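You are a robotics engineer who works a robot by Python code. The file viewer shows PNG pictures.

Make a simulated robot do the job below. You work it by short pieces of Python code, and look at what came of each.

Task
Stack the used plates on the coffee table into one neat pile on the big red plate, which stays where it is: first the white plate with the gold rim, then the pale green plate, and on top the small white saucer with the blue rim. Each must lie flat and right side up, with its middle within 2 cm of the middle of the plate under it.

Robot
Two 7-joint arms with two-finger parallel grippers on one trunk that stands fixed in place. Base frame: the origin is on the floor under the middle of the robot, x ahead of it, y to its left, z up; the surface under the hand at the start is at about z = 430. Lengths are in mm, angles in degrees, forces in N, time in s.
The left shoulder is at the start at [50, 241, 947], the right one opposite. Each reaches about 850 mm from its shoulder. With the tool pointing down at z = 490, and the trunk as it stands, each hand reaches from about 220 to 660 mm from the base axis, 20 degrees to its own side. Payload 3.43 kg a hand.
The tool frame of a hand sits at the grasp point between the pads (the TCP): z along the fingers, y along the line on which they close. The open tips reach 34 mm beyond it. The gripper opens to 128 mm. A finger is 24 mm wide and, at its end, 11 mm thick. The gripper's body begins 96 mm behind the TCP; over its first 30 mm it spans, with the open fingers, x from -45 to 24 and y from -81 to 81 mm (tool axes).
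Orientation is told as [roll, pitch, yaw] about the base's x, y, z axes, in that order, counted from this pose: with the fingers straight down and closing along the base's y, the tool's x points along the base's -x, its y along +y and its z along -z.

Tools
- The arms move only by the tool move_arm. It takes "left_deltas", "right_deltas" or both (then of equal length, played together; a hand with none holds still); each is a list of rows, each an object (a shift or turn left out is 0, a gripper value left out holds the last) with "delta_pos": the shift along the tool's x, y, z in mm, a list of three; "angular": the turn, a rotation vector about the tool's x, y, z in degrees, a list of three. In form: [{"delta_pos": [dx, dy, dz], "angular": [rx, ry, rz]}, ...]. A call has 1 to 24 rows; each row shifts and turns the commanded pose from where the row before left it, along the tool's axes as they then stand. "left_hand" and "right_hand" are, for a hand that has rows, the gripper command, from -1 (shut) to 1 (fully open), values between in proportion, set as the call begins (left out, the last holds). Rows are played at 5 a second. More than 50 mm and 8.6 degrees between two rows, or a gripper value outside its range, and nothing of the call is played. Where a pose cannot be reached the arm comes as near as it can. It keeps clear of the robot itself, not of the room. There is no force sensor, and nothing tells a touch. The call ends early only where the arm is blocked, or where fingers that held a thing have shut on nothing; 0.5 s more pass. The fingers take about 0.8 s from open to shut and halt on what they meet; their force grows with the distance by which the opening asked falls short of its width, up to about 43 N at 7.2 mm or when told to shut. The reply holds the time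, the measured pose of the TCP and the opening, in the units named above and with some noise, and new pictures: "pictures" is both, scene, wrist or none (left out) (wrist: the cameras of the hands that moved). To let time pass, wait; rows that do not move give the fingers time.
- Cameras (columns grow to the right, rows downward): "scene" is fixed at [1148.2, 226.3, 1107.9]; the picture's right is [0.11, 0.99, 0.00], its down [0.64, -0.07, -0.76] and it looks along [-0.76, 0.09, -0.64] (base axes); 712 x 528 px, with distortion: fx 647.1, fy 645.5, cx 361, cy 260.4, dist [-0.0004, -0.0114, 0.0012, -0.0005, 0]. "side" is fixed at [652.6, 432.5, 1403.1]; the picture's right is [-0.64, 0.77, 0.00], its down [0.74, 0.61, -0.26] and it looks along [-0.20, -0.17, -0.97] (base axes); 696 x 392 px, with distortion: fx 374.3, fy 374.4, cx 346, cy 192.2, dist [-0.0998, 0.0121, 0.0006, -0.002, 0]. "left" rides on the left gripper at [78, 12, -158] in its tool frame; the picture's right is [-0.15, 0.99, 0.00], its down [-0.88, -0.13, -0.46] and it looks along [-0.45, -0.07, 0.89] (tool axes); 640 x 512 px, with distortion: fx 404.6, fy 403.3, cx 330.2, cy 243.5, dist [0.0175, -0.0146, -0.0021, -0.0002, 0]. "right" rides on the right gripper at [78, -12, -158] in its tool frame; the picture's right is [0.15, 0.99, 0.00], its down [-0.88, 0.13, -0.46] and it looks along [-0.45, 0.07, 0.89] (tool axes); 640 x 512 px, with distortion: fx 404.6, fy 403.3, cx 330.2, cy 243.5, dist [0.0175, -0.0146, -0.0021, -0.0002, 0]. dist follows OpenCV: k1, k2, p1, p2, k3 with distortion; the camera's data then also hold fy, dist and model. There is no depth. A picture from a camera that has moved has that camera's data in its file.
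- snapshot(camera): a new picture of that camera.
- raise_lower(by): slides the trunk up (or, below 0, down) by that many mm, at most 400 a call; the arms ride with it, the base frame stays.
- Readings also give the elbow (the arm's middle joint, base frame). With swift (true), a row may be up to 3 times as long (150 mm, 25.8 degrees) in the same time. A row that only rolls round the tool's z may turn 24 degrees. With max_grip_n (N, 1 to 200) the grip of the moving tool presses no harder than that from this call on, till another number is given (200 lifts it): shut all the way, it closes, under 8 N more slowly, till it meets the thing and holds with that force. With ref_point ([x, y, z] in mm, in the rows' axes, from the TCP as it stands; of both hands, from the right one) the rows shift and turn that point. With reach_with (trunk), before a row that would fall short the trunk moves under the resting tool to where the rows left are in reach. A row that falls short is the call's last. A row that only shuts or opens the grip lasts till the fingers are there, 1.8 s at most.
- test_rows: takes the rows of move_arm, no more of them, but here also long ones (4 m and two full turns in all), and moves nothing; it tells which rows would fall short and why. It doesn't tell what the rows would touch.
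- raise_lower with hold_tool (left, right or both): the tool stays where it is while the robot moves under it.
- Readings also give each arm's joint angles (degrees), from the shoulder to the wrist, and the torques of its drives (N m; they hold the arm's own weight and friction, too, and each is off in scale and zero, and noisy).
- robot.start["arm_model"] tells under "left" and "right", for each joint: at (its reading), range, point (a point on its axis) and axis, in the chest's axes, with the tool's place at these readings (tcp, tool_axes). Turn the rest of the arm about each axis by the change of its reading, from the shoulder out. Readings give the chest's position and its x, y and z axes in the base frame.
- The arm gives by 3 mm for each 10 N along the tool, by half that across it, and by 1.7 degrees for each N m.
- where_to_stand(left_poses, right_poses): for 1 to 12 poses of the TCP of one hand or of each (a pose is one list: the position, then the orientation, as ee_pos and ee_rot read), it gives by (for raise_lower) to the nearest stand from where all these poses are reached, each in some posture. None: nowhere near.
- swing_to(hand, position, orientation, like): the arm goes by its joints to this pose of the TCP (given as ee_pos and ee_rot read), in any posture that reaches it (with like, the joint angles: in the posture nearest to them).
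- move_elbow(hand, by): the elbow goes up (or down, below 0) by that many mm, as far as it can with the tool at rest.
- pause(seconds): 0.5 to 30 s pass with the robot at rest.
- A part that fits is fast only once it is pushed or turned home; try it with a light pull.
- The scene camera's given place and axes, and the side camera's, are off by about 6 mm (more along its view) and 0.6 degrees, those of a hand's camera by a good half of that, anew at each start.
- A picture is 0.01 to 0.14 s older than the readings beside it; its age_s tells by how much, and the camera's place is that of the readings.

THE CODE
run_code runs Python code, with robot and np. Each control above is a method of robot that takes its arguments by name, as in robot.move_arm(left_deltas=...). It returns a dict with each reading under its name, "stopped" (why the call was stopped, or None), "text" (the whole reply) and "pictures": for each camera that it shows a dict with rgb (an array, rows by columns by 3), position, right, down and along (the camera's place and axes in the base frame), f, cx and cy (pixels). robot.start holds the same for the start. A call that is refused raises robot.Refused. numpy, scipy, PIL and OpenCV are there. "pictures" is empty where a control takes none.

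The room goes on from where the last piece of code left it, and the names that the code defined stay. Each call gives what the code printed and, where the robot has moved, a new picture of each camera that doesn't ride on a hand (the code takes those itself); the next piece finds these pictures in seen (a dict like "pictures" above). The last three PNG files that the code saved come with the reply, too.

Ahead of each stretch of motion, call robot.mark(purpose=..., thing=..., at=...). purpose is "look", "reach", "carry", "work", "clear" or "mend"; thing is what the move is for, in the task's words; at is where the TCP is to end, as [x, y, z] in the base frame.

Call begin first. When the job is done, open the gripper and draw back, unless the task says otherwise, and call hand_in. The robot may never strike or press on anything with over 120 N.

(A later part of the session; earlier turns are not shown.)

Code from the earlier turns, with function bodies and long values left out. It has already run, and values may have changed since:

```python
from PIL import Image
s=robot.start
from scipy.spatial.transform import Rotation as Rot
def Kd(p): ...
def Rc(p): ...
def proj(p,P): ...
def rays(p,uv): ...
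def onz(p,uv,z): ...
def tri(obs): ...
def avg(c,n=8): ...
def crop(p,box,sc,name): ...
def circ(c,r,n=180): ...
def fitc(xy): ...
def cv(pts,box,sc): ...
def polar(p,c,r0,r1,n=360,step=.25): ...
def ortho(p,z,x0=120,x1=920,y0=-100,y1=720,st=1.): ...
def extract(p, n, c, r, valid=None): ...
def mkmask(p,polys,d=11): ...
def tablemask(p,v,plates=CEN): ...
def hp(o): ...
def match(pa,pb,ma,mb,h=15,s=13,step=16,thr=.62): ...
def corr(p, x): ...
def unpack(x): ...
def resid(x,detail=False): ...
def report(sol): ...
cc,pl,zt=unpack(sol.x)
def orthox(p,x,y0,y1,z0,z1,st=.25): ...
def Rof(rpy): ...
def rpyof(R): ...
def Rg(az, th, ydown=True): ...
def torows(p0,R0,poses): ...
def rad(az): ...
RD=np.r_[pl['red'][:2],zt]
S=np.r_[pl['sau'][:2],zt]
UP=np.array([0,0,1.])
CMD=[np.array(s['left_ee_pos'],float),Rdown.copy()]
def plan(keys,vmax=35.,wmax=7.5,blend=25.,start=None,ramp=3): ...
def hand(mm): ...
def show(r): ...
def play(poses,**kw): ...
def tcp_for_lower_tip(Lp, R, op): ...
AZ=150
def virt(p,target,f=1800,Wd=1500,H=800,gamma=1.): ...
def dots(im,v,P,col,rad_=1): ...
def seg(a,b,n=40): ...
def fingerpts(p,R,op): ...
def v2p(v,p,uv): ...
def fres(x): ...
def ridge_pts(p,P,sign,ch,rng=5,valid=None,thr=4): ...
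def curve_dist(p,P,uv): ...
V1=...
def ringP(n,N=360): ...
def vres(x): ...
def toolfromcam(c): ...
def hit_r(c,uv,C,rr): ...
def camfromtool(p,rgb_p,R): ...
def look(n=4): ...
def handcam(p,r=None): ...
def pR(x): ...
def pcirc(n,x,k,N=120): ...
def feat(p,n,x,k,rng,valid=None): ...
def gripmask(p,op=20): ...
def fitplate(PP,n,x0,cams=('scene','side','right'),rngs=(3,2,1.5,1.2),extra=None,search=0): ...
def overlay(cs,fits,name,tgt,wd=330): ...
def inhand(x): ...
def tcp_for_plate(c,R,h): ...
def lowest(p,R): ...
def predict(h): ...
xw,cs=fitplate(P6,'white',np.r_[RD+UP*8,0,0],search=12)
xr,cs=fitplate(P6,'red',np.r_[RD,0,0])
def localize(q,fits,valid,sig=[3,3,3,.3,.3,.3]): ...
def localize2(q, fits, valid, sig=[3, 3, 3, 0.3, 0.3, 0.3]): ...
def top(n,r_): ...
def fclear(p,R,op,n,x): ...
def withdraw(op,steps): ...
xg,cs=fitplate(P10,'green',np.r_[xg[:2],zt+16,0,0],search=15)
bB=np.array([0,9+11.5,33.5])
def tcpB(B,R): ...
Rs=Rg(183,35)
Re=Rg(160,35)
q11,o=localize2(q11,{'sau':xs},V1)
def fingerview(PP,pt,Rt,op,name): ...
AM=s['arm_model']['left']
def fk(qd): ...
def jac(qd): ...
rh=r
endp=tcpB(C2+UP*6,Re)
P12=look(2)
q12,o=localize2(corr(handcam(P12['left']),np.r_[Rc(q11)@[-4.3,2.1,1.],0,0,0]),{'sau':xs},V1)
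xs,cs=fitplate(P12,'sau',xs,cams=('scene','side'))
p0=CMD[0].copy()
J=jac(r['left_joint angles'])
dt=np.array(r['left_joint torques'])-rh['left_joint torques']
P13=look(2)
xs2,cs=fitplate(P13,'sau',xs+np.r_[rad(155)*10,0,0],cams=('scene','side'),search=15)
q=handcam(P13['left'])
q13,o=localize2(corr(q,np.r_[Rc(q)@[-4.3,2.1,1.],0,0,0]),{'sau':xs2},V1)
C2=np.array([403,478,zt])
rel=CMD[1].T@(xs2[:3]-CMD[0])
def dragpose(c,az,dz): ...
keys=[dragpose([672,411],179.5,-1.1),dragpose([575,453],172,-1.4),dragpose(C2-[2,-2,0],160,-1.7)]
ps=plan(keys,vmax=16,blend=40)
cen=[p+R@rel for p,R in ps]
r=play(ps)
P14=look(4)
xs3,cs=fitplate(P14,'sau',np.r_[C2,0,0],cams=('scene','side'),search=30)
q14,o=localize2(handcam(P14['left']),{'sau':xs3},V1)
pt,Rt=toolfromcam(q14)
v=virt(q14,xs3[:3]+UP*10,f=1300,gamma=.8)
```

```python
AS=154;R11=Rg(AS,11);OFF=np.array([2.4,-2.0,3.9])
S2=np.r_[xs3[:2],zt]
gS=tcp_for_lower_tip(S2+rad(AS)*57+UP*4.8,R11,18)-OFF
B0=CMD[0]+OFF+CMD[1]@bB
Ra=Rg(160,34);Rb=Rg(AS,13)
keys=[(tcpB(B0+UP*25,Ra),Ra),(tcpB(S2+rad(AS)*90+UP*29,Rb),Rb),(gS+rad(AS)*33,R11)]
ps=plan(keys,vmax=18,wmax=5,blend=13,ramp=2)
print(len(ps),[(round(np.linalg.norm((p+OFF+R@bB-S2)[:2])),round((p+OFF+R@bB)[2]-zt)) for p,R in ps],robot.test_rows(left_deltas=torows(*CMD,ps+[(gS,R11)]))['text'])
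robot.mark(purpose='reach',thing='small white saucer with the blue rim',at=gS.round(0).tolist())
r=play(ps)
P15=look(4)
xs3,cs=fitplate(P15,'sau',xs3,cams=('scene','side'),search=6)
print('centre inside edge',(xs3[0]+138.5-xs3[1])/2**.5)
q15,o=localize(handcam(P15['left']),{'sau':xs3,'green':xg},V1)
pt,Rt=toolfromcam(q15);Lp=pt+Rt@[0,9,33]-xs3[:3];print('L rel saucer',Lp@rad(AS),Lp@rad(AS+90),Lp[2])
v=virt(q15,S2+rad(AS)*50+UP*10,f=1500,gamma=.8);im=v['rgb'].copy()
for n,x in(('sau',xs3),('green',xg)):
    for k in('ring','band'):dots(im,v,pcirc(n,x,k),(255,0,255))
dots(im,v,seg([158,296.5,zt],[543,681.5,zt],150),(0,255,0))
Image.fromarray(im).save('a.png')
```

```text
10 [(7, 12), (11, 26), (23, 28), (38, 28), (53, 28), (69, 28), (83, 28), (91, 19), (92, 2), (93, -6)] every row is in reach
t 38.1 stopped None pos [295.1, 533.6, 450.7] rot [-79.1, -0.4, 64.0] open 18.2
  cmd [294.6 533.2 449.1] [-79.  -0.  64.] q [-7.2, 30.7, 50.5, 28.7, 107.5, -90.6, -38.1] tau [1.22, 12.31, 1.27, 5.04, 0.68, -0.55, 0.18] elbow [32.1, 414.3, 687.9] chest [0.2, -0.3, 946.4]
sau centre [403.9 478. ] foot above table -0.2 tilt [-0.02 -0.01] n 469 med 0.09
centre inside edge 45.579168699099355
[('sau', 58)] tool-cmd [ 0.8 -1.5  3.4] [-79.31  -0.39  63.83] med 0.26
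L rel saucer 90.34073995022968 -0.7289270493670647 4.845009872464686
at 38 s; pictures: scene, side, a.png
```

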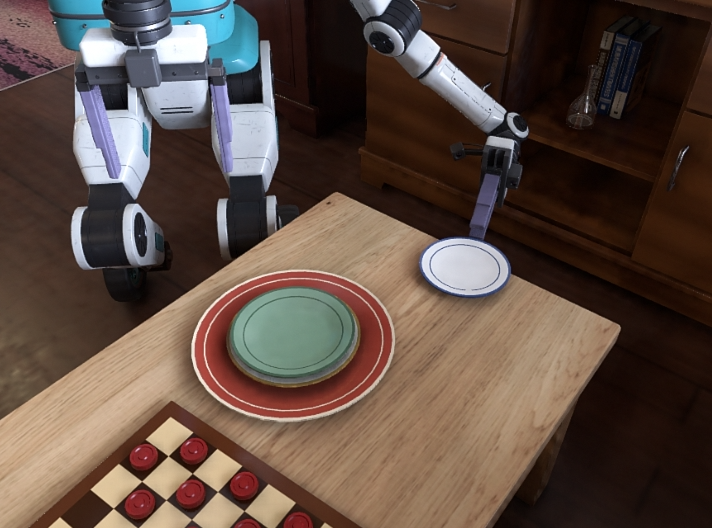

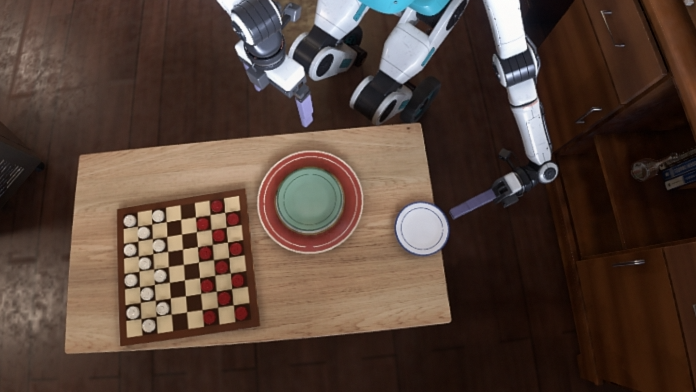

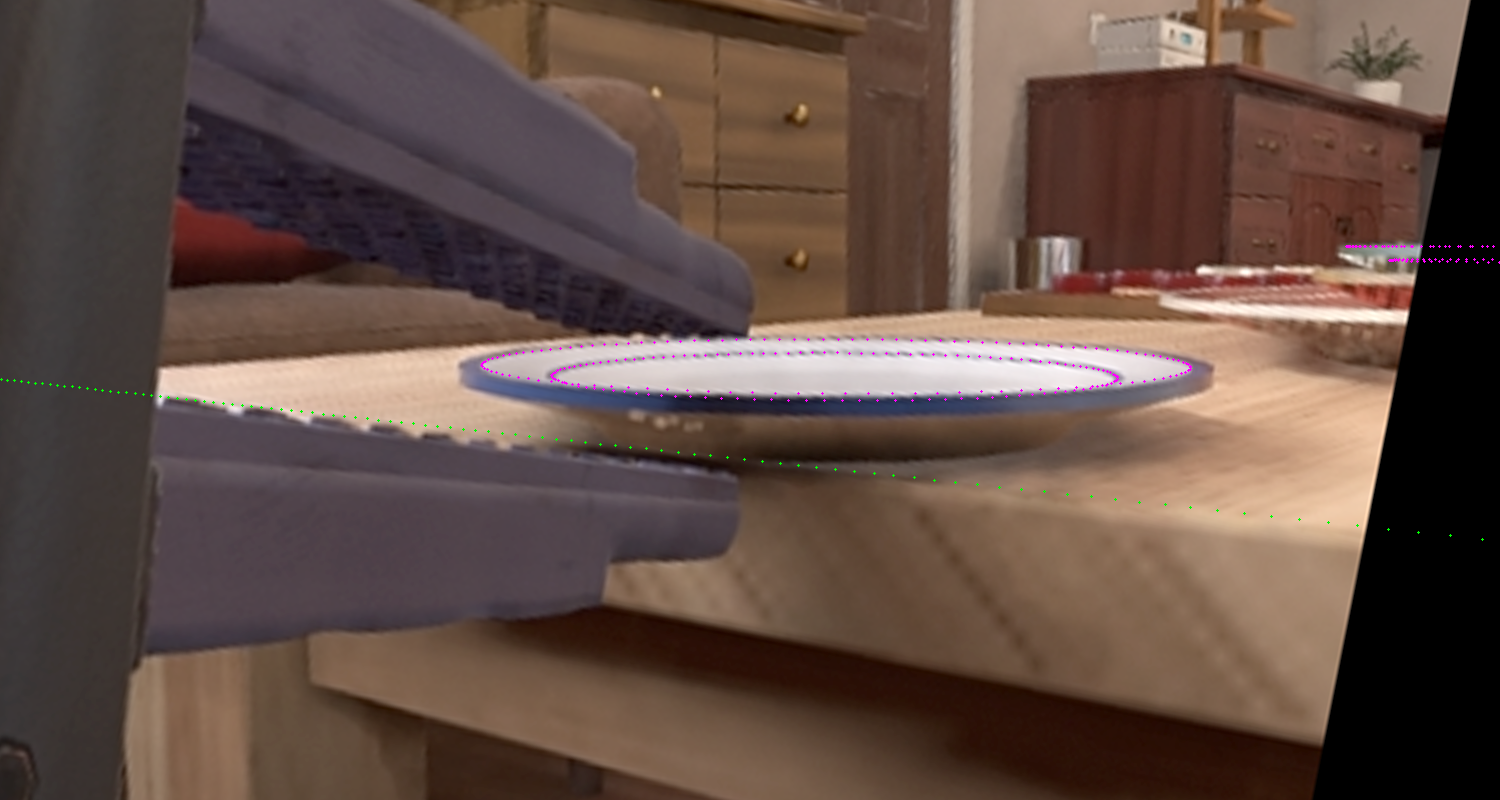

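```python
S2=np.r_[xs3[:2],zt]
r=play(plan([(CMD[0]-rad(AS)*33+rad(AS+90)*.7,R11)],vmax=10,ramp=2))
p=avg('left',2);q16,o=localize(handcam(p),{'sau':xs3},V1)
pt,Rt=toolfromcam(q16);Lp=pt+Rt@[0,9,33]-xs3[:3];print('L rel saucer',Lp@rad(AS),Lp@rad(AS+90),Lp[2])
v=virt(q16,S2+rad(AS)*50+UP*10,f=1500,gamma=.8);Image.fromarray(v['rgb']).save('a.png')
assert 54<Lp@rad(AS)<60.5 and r['stopped'] is None
r=play([(CMD[0],CMD[1])],left_hand=-1)
OFF=o.copy()
P16=look()
xs4,cs=fitplate(P16,'sau',np.r_[S2+[1,0,3.5],0,0],cams=('scene','side'))
hs=inhand(xs4);print(hs[0],hs[1][:,2],'level at th',np.degrees(np.arcsin(-hs[1][2,2])))
v=virt(handcam(P16['left']),S2+rad(AS)*50+UP*10,f=1500,gamma=.8);Image.fromarray(v['rgb']).save('b.png')
```

```text
t 39.4 stopped None pos [323.1, 518.6, 451.1] rot [-79.0, -0.1, 64.0] open 18.2
  cmd [323.9 518.1 449.1] [-79.   0.  64.] q [-6.7, 27.1, 49.6, 36.2, 106.3, -86.6, -33.8] tau [2.1, 12.04, 1.33, 5.27, 0.89, -0.63, 0.11] elbow [33.4, 396.0, 677.0] chest [0.2, -0.3, 946.4]
[('sau', 78)] tool-cmd [ 0.7 -2.   4.6] [-79.12  -0.28  63.81] med 0.24
L rel saucer 57.267544708426094 0.47423692346631685 5.915225854731432
t 40.5 stopped None pos [323.8, 519.3, 451.5] rot [-78.6, -0.3, 63.9] open 2.0
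  cmd [323.9 518.1 449.1] [-79.   0.  64.] q [-6.8, 27.0, 49.5, 36.5, 106.1, -86.3, -33.6] tau [2.65, 12.01, 1.69, 5.92, 1.27, -0.92, 0.11] elbow [31.9, 393.9, 677.0] chest [0.3, -0.2, 946.3]
sau centre [404.9 477.5] foot above table 4.3 tilt [ 1.24 -1.08] n 434 med 0.09
[-0.40335638 -0.80224393 90.56556719] [ 0.02781336 -0.97979004 -0.19808555] level at th 11.425029439519864
at 41 s; pictures: scene, side, a.png, b.png
```

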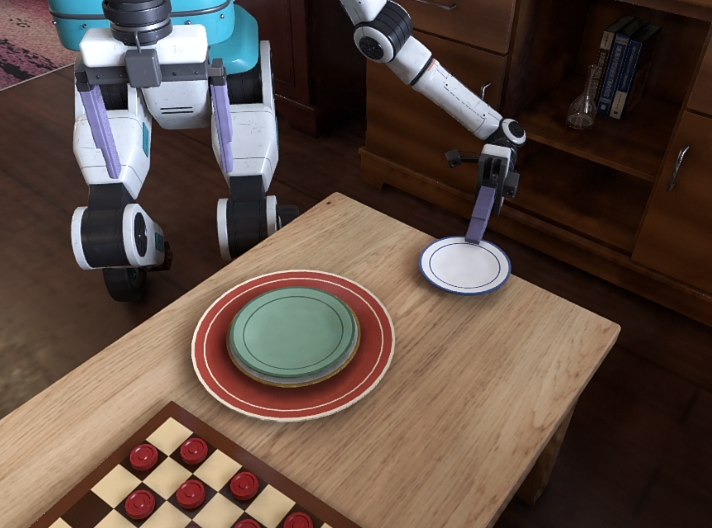

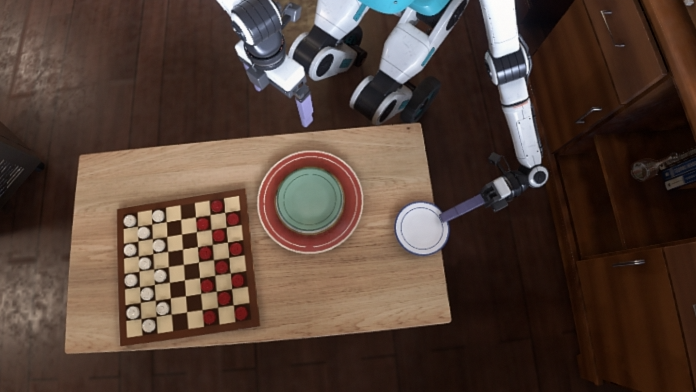

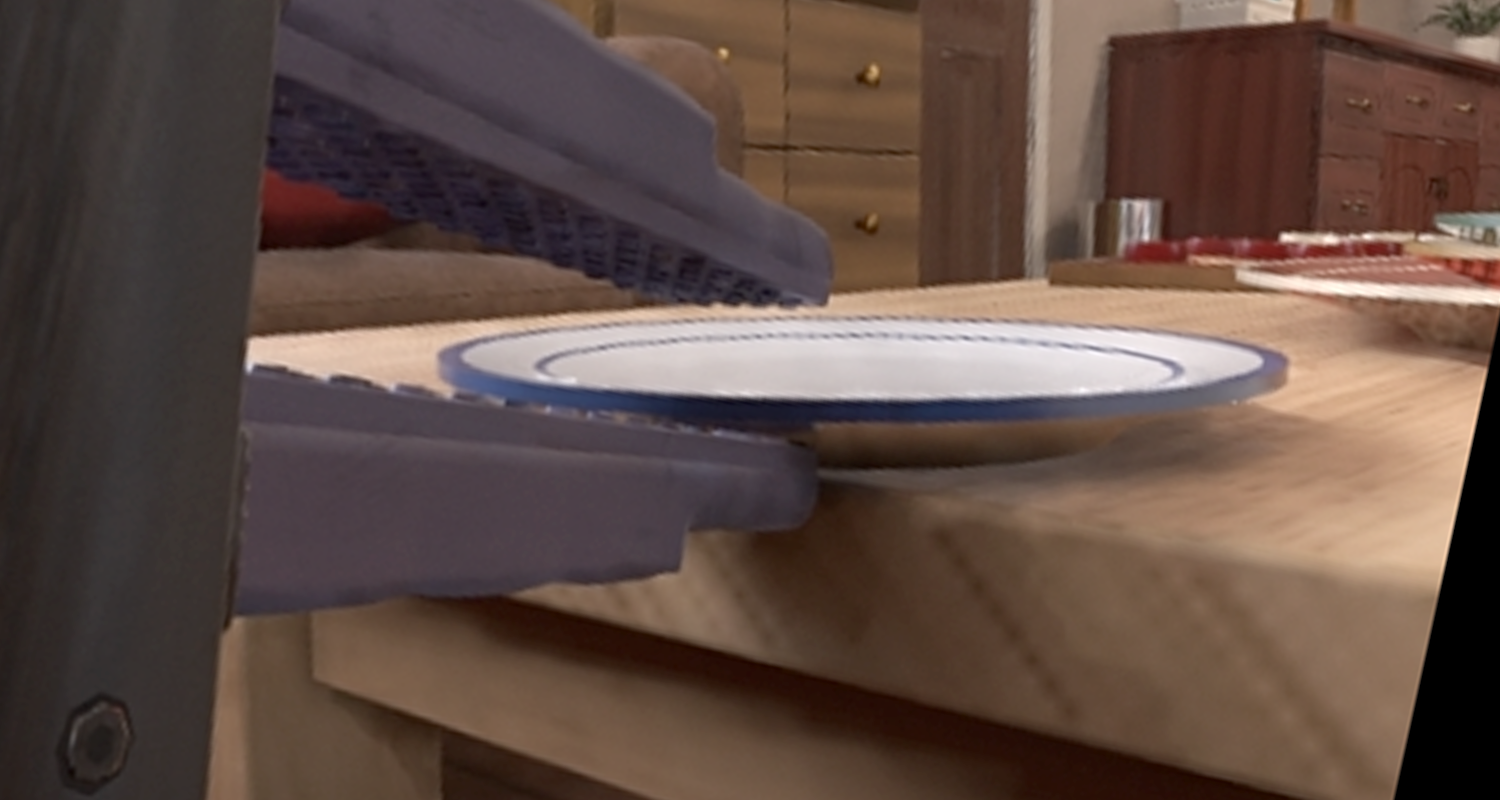

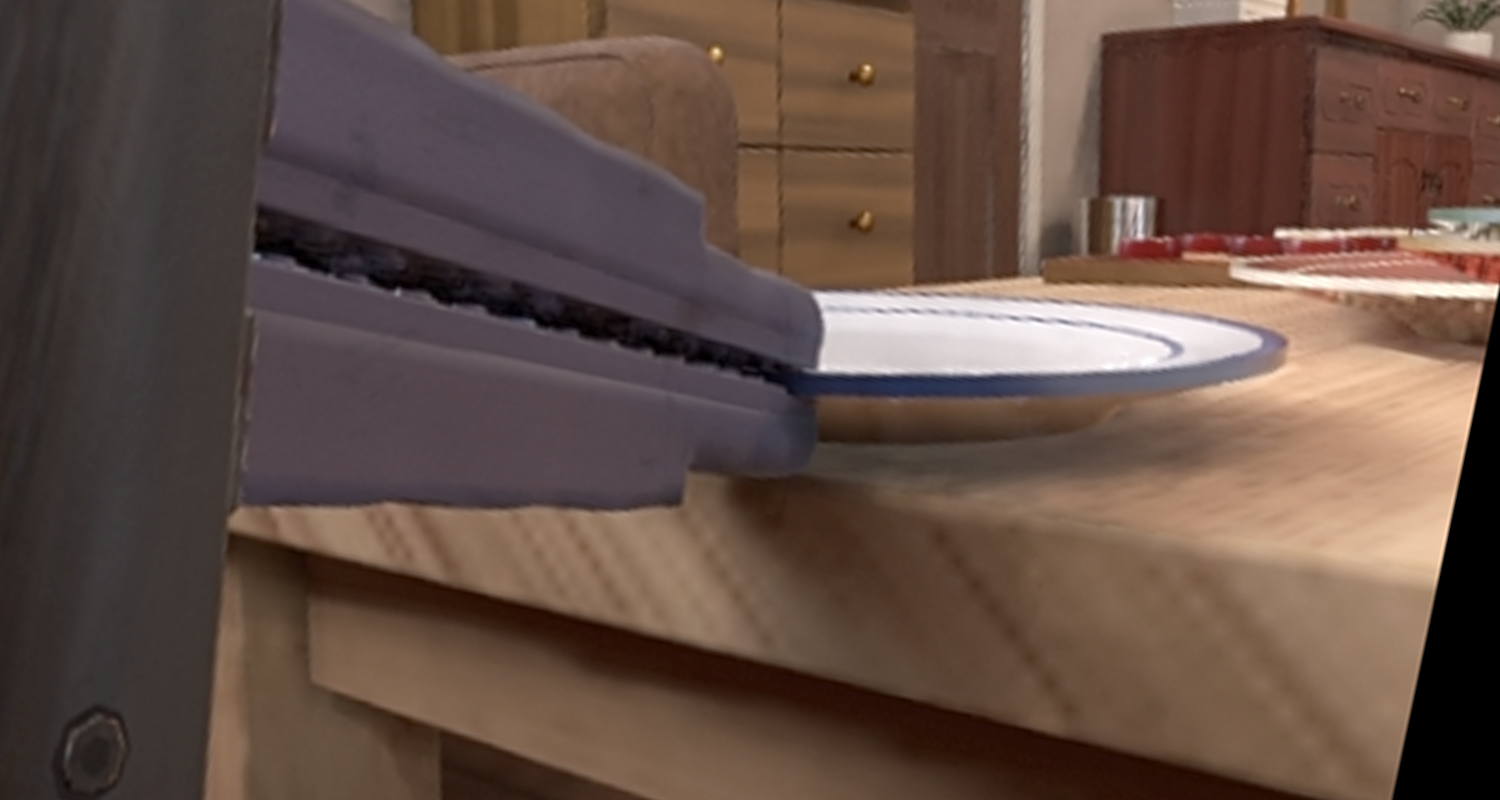

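```python
def under(x):
    # underside of the saucer: foot edge and rim's lower edge
    return x[:3]+np.vstack([circ([0,0,0],39.5,90),circ([0,0,10.2],71.5,90)])@pR(x).T
def sgap(x):
    P=under(x);return (P[:,2]-xg[2]-top('green',np.linalg.norm(P[:,:2]-xg[:2],axis=1))).min()
OFF=np.array([2.4,-.3,3.2])
Rp=Rg(AZ,21.5)
nrm=Rp@hs[1][:,2];tl=np.degrees(np.arcsin(np.cross(UP,nrm)[:2]))
xt=np.r_[xg[:3]-rad(AZ)*2.5+UP*20,tl];xt[2]-=sgap(xt)-.4
pS=tcp_for_plate(xt[:3],Rp,hs)
print(xt.round(1),[(op,round(fclear(pS+OFF,Rp,op,'green',xg),1)) for op in(2,13,16,18)])
p0=CMD[0].copy();d=(pS-p0)*[1,1,0];d/=np.linalg.norm(d)
ps=plan([(p0+UP*62+d*12,R11),(pS+UP*34-d*22,Rg(AZ,19)),(pS+UP*10,Rp)],vmax=24,blend=20)
print(len(ps),[round(lowest(*k)) for k in ps],[round((p+OFF+R@hs[0])[2]-zt) for p,R in ps],robot.test_rows(left_deltas=torows(*CMD,ps))['text'])
robot.mark(purpose='carry',thing='small white saucer with the blue rim',at=pS.round(0).tolist())
r=play(ps)
P17=look()
print(predict(hs).round(1))
xs5,cs=fitplate(P17,'sau',predict(hs),search=6)
overlay(cs,{'sau':xs5},'a.png',RD)
q17,o=localize(handcam(P17['left']),{'sau':xs5},V1)
q17,o=localize2(q17,{'sau':xs5,'green':xg,'white':xw,'red':xr},V1)
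v=virt(q17,RD+rad(AZ)*50+UP*35,f=1300,gamma=.7);im=v['rgb'].copy()
for n,x in (('green',xg),('red',xr)):dots(im,v,pcirc(n,x,'ring'),(0,0,255))
Image.fromarray(im).save('b.png')
pt,Rt=toolfromcam(q17)
xt=np.r_[xg[:3]-rad(AZ)*2.5+UP*20,xs5[3:]];xt[2]-=sgap(xt)-.4;dlt=xt[:3]-xs5[:3]
print(dlt,[(op,round(fclear(pt+dlt,Rt,op,'green',xg),1)) for op in(2,13,16,18)])
```

```text
[535.4 206.  469.5   6.4   7.9] [(2, np.float64(17.0)), (13, np.float64(11.2)), (16, np.float64(9.7)), (18, np.float64(8.6))]
18 [-20, -5, 18, 33, 39, 42, 45, 48, 51, 54, 58, 61, 64, 67, 70, 65, 57, 53] [10, 25, 48, 63, 66, 67, 67, 68, 69, 70, 71, 71, 72, 73, 73, 65, 53, 47] every row is in reach
t 44.5 stopped None pos [458.8, 249.8, 511.4] rot [-68.5, -0.2, 60.0] open 2.0
  cmd [459.5 248.2 508.7] [-68.5   0.   60. ] q [-13.0, -2.0, 23.7, 98.3, 70.1, -54.8, 10.0] tau [5.63, 3.81, -0.44, 7.87, 1.29, 0.22, 0.14] elbow [-3.6, 240.7, 638.3] chest [0.3, -0.2, 946.4]
[535.4 206.  479.5   6.4   7.9]
sau centre [534.5 207.4] foot above table 48.8 tilt [6.27 7.5 ] n 564 med 0.09
[('sau', 50)] tool-cmd [2.3 0.9 2.9] [-6.909e+01 -6.000e-02  5.992e+01] med 0.29
[('sau', 45), ('green', 42), ('white', 20), ('red', 26)] tool-cmd [2.2 1.2 4.3] [-68.59  -0.26  59.83] med 0.49
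[  0.87571871  -1.4257047  -12.68212291] [(2, np.float64(15.7)), (13, np.float64(9.9)), (16, np.float64(8.3)), (18, np.float64(7.2))]
at 45 s; pictures: scene, side, a.png, b.png
```

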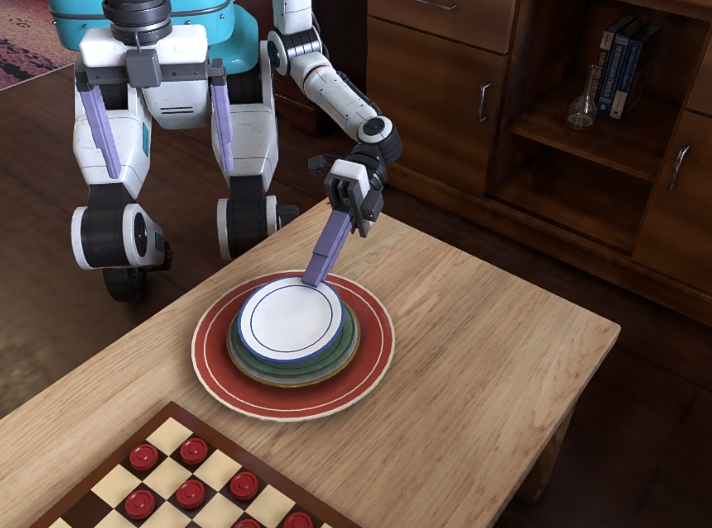

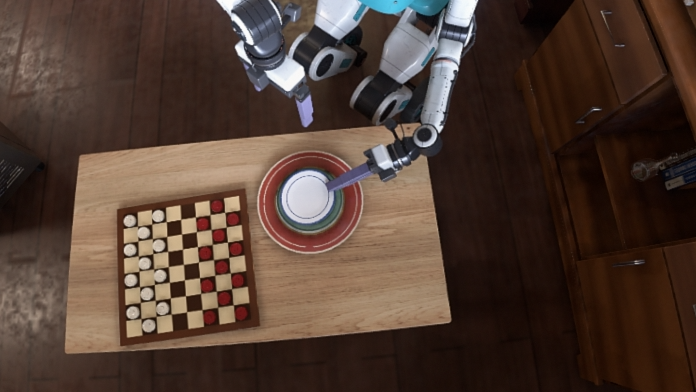

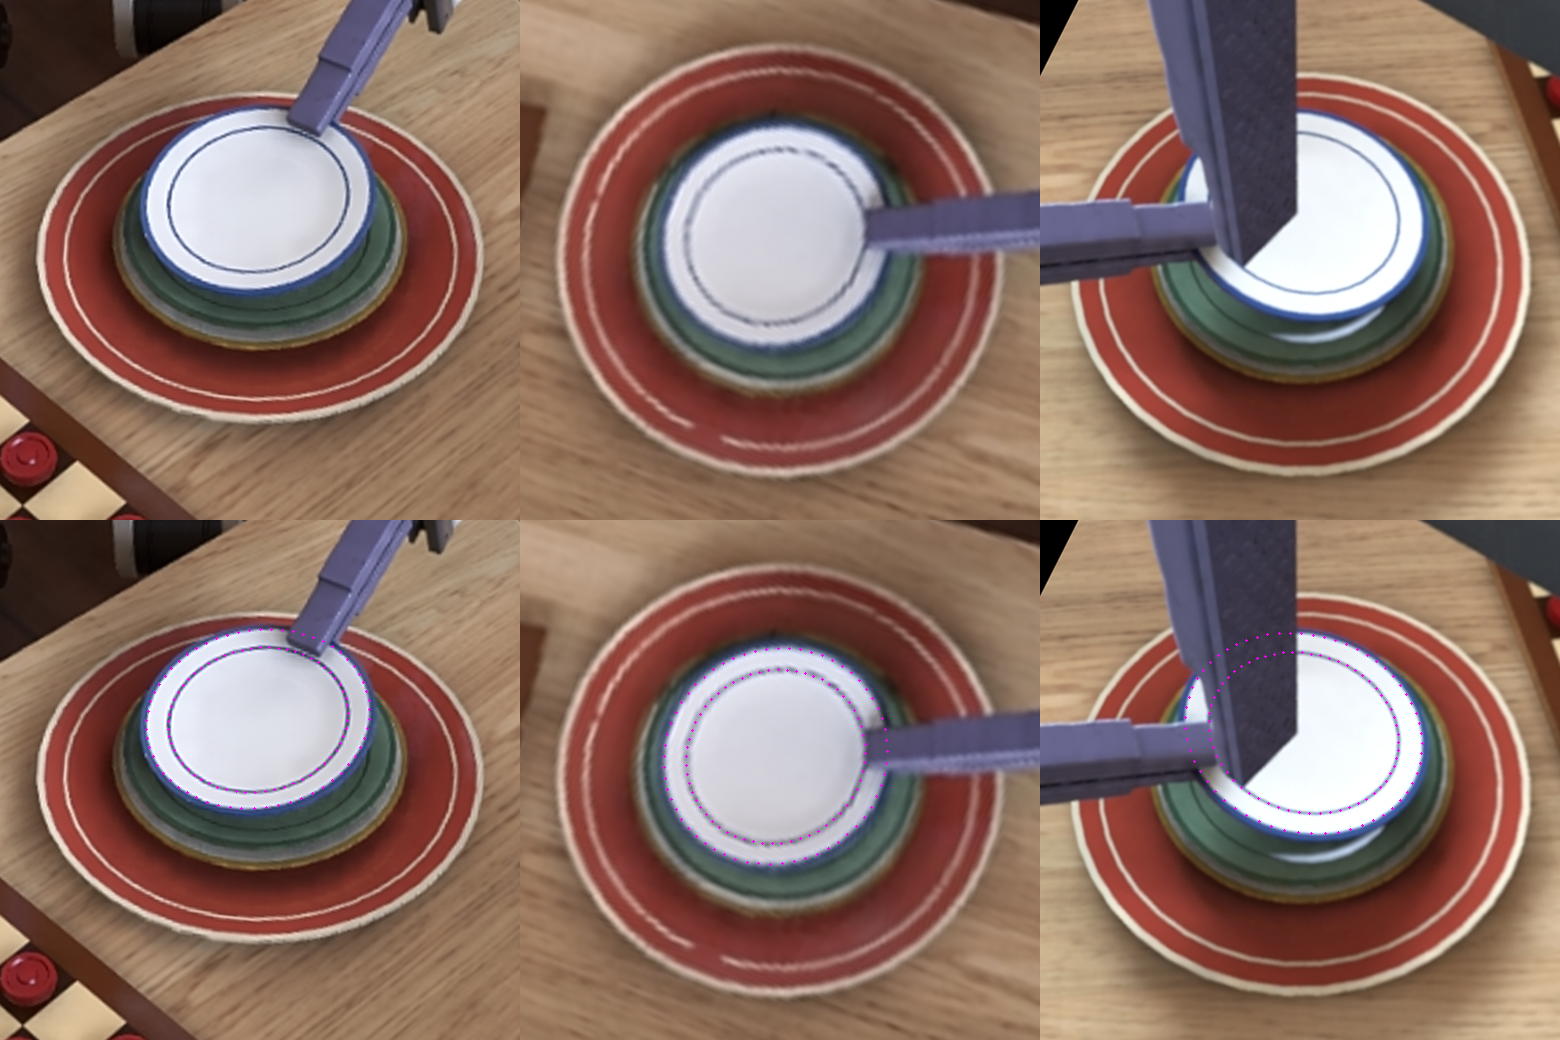

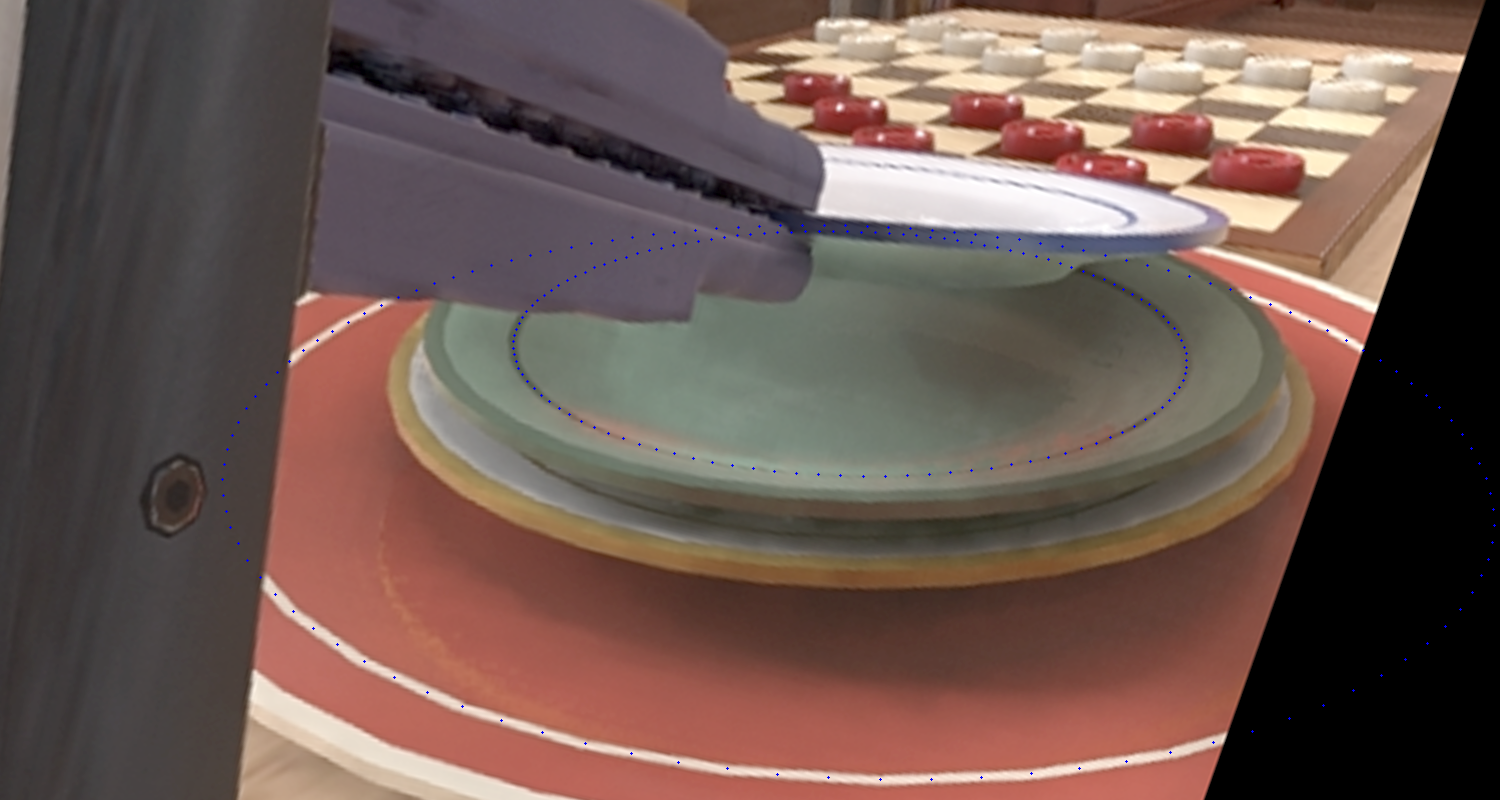

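```python
tg=CMD[0]+dlt-rad(AZ)*.7+UP*.2
r=play(plan([(tg,Rp)],vmax=6,ramp=2))
Pa=look(2);xs6,cs=fitplate(Pa,'sau',xs5+np.r_[dlt,0,0]);print('gap',sgap(xs6))
assert sgap(xs6)<3
robot.mark(purpose='clear',thing='small white saucer with the blue rim',at=(tg+rad(AZ)*25+UP*25).round(0).tolist())
r=play([(CMD[0],CMD[1])],left_hand=hand(22))
P18=look()
xs7,cs=fitplate(P18,'sau',np.r_[xs6[:2],xs6[2]-5,2.8,4.8],search=6)
overlay(cs,{'sau':xs7},'a.png',RD)
V2=mkmask(q,[[(0,380),(200,350),(252,230),(277,190),(300,189),(308,235),(295,345),(357,335),(344,182),(367,180),(390,215),(428,326),(640,300),(640,512),(0,512)]],9)
q18,o=localize(handcam(P18['left']),{'sau':xs7},V2)
q18,o=localize2(q18,{'sau':xs7,'green':xg,'white':xw,'red':xr},V2)
pt,Rt=toolfromcam(q18);print('gap',sgap(xs7),'clear',fclear(pt,Rt,22,'green',xg))
rim=xs7[:3]+pR(xs7)@(rad(AZ)*71.5+UP*10.2);print('rim in tool',Rt.T@(rim-pt))
v=virt(q18,RD+rad(AZ)*50+UP*35,f=1300,gamma=.7);Image.fromarray(v['rgb']).save('b.png')
```

```text
t 45.8 stopped None pos [461.7, 248.8, 498.7] rot [-68.5, -0.2, 60.0] open 2.0
  cmd [461.  246.4 496.3] [-68.5   0.   60. ] q [-12.4, -2.2, 23.6, 95.5, 71.3, -53.9, 7.3] tau [5.78, 2.61, -0.66, 7.76, 1.3, 0.26, 0.13] elbow [-0.2, 238.1, 639.3] chest [0.3, -0.3, 946.4]
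sau centre [535.7 205.3] foot above table 36.5 tilt [6.24 7.42] n 569 med 0.1
gap 0.640470221781154
t 46.6 stopped None pos [462.0, 248.9, 498.8] rot [-68.5, -0.2, 60.0] open 22.2
  cmd [461.  246.4 496.3] [-68.5   0.   60. ] q [-12.4, -2.2, 23.6, 95.5, 71.2, -53.9, 7.3] tau [5.85, 3.1, 0.04, 7.55, 0.94, 0.15, 0.2] elbow [2.5, 236.6, 639.0] chest [0.2, -0.3, 946.4]
sau centre [533.8 205.8] foot above table 30.3 tilt [4.06 5.71] n 573 med 0.1
[('sau', 89)] tool-cmd [1.8 1.  4.2] [-68.67  -0.35  59.89] med 0.24
[('sau', 93), ('green', 9), ('white', 10), ('red', 26)] tool-cmd [2.3 1.  4.3] [-68.61  -0.33  59.78] med 0.27
gap -1.541338193227812 clear 5.549829581329995
rim in tool [ 1.00615243 12.82904594 18.03011812]
at 47 s; pictures: scene, side, a.png, b.png
```

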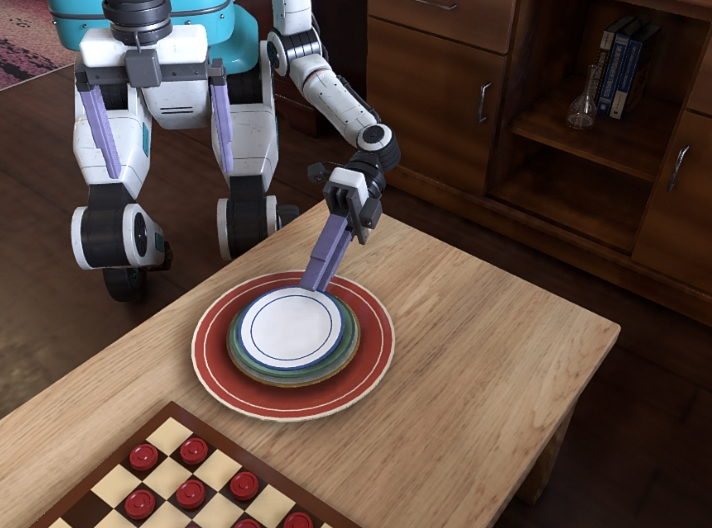

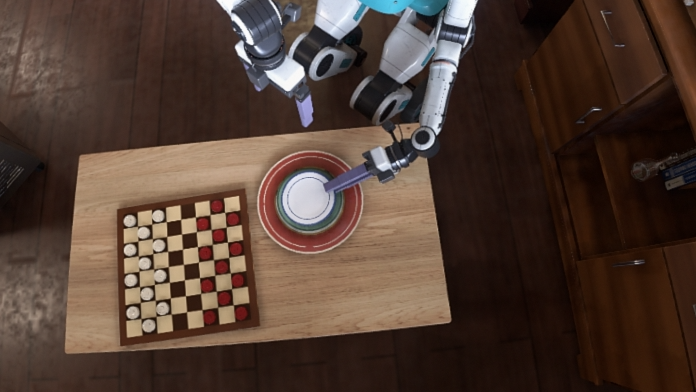

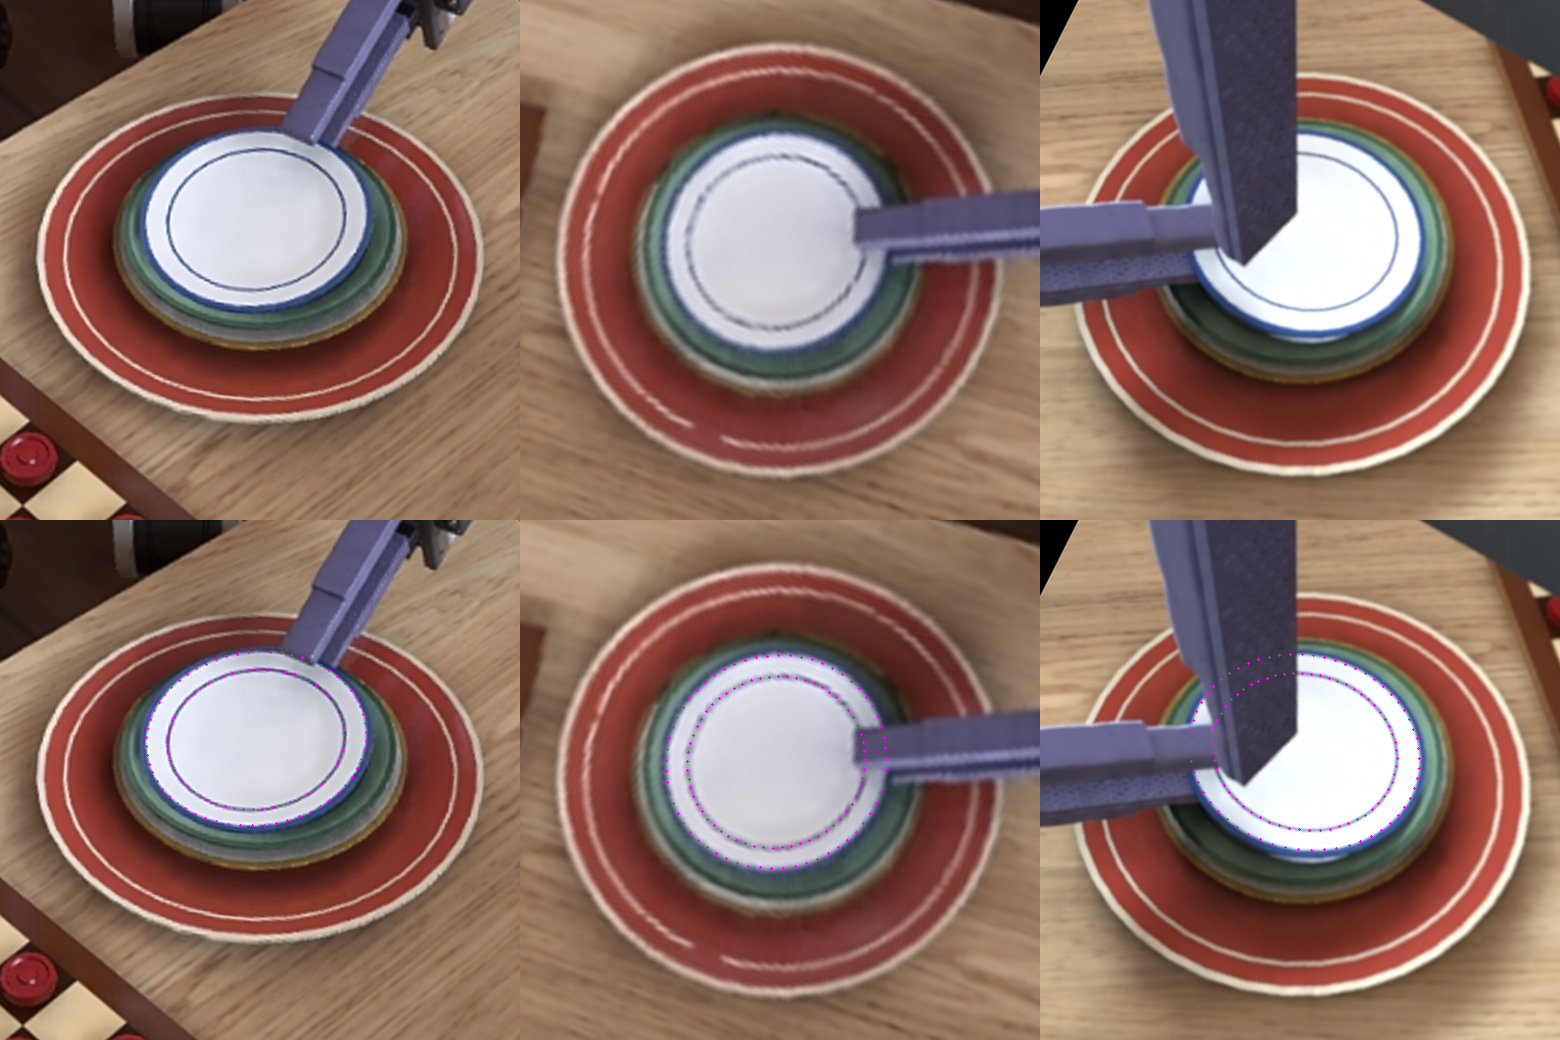

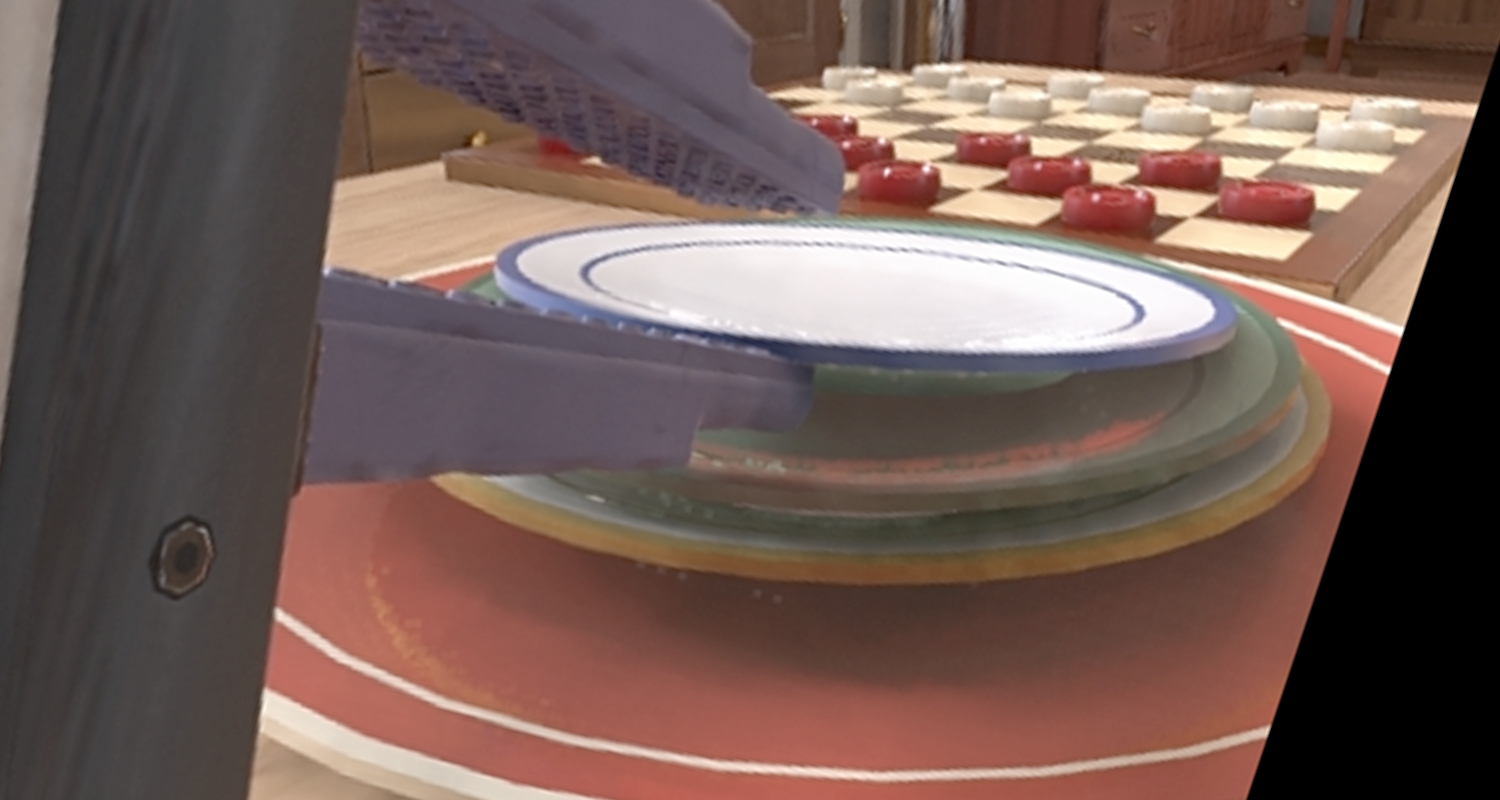

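```python
cpt=np.array([0,11,19.]);Cw=CMD[0]+CMD[1]@cpt;Rerr=CMD[1].T@Rt
ps=[]
for th,d,cl in[(26,0,4.5),(33,0,3),(40,0,2),(46,1,1.6),(50,4.5,1.5),(52,11,1.6),(53,20,3),(53,28,7)]:
    R=Rg(AZ,th);p=Cw+rad(AZ)*d-R@cpt
    B=p+o+R@Rerr@[12,23,33];rr=min(84,np.linalg.norm((B-xg[:3])[:2]))
    p=p+UP*(cl-(B[2]-xg[2]-top('green',rr)));ps.append((p,R))
    print(th,d,round(rr,1),(p+R@cpt-Cw).round(1))
print(robot.test_rows(left_deltas=torows(*CMD,ps))['text'])
robot.mark(purpose='clear',thing='small white saucer with the blue rim',at=ps[-1][0].round(0).tolist())
r=play(ps)
P19=look()
xs8,cs=fitplate(P19,'sau',np.r_[xg[:2],zt+24,0,0],search=15)
overlay(cs,{'sau':xs8},'a.png',RD)
v=virt(handcam(P19['left']),RD+rad(AZ)*40+UP*30,f=1300,gamma=.8);Image.fromarray(v['rgb']).save('b.png')
```

```text
26 0 60.9 [0. 0. 0.]
33 0 62.9 [ 0.  0. -0.]
40 0 65.1 [0.  0.  0.2]
46 1 68.0 [-0.9  0.5  1. ]
50 4.5 72.7 [-3.9  2.2  2.5]
52 11 79.7 [-9.5  5.5  5. ]
53 20 84 [-17.3  10.    7.8]
53 28 84 [-24.2  14.   11.8]
every row is in reach
t 48.7 stopped None pos [446.5, 256.0, 513.0] rot [-37.1, 0.0, 60.2] open 22.0
  cmd [446.3 254.9 512.6] [-37.   0.  60.] q [-5.9, 1.8, 14.7, 111.6, 28.3, -78.6, 47.7] tau [6.51, 3.75, -0.53, 7.11, 0.45, 0.34, 0.1] elbow [37.4, 257.2, 636.0] chest [0.2, -0.3, 946.4]
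sau centre [534.2 204.1] foot above table 24.0 tilt [-0.07 -0.02] n 628 med 0.08
at 49 s; pictures: scene, side, a.png, b.png
```

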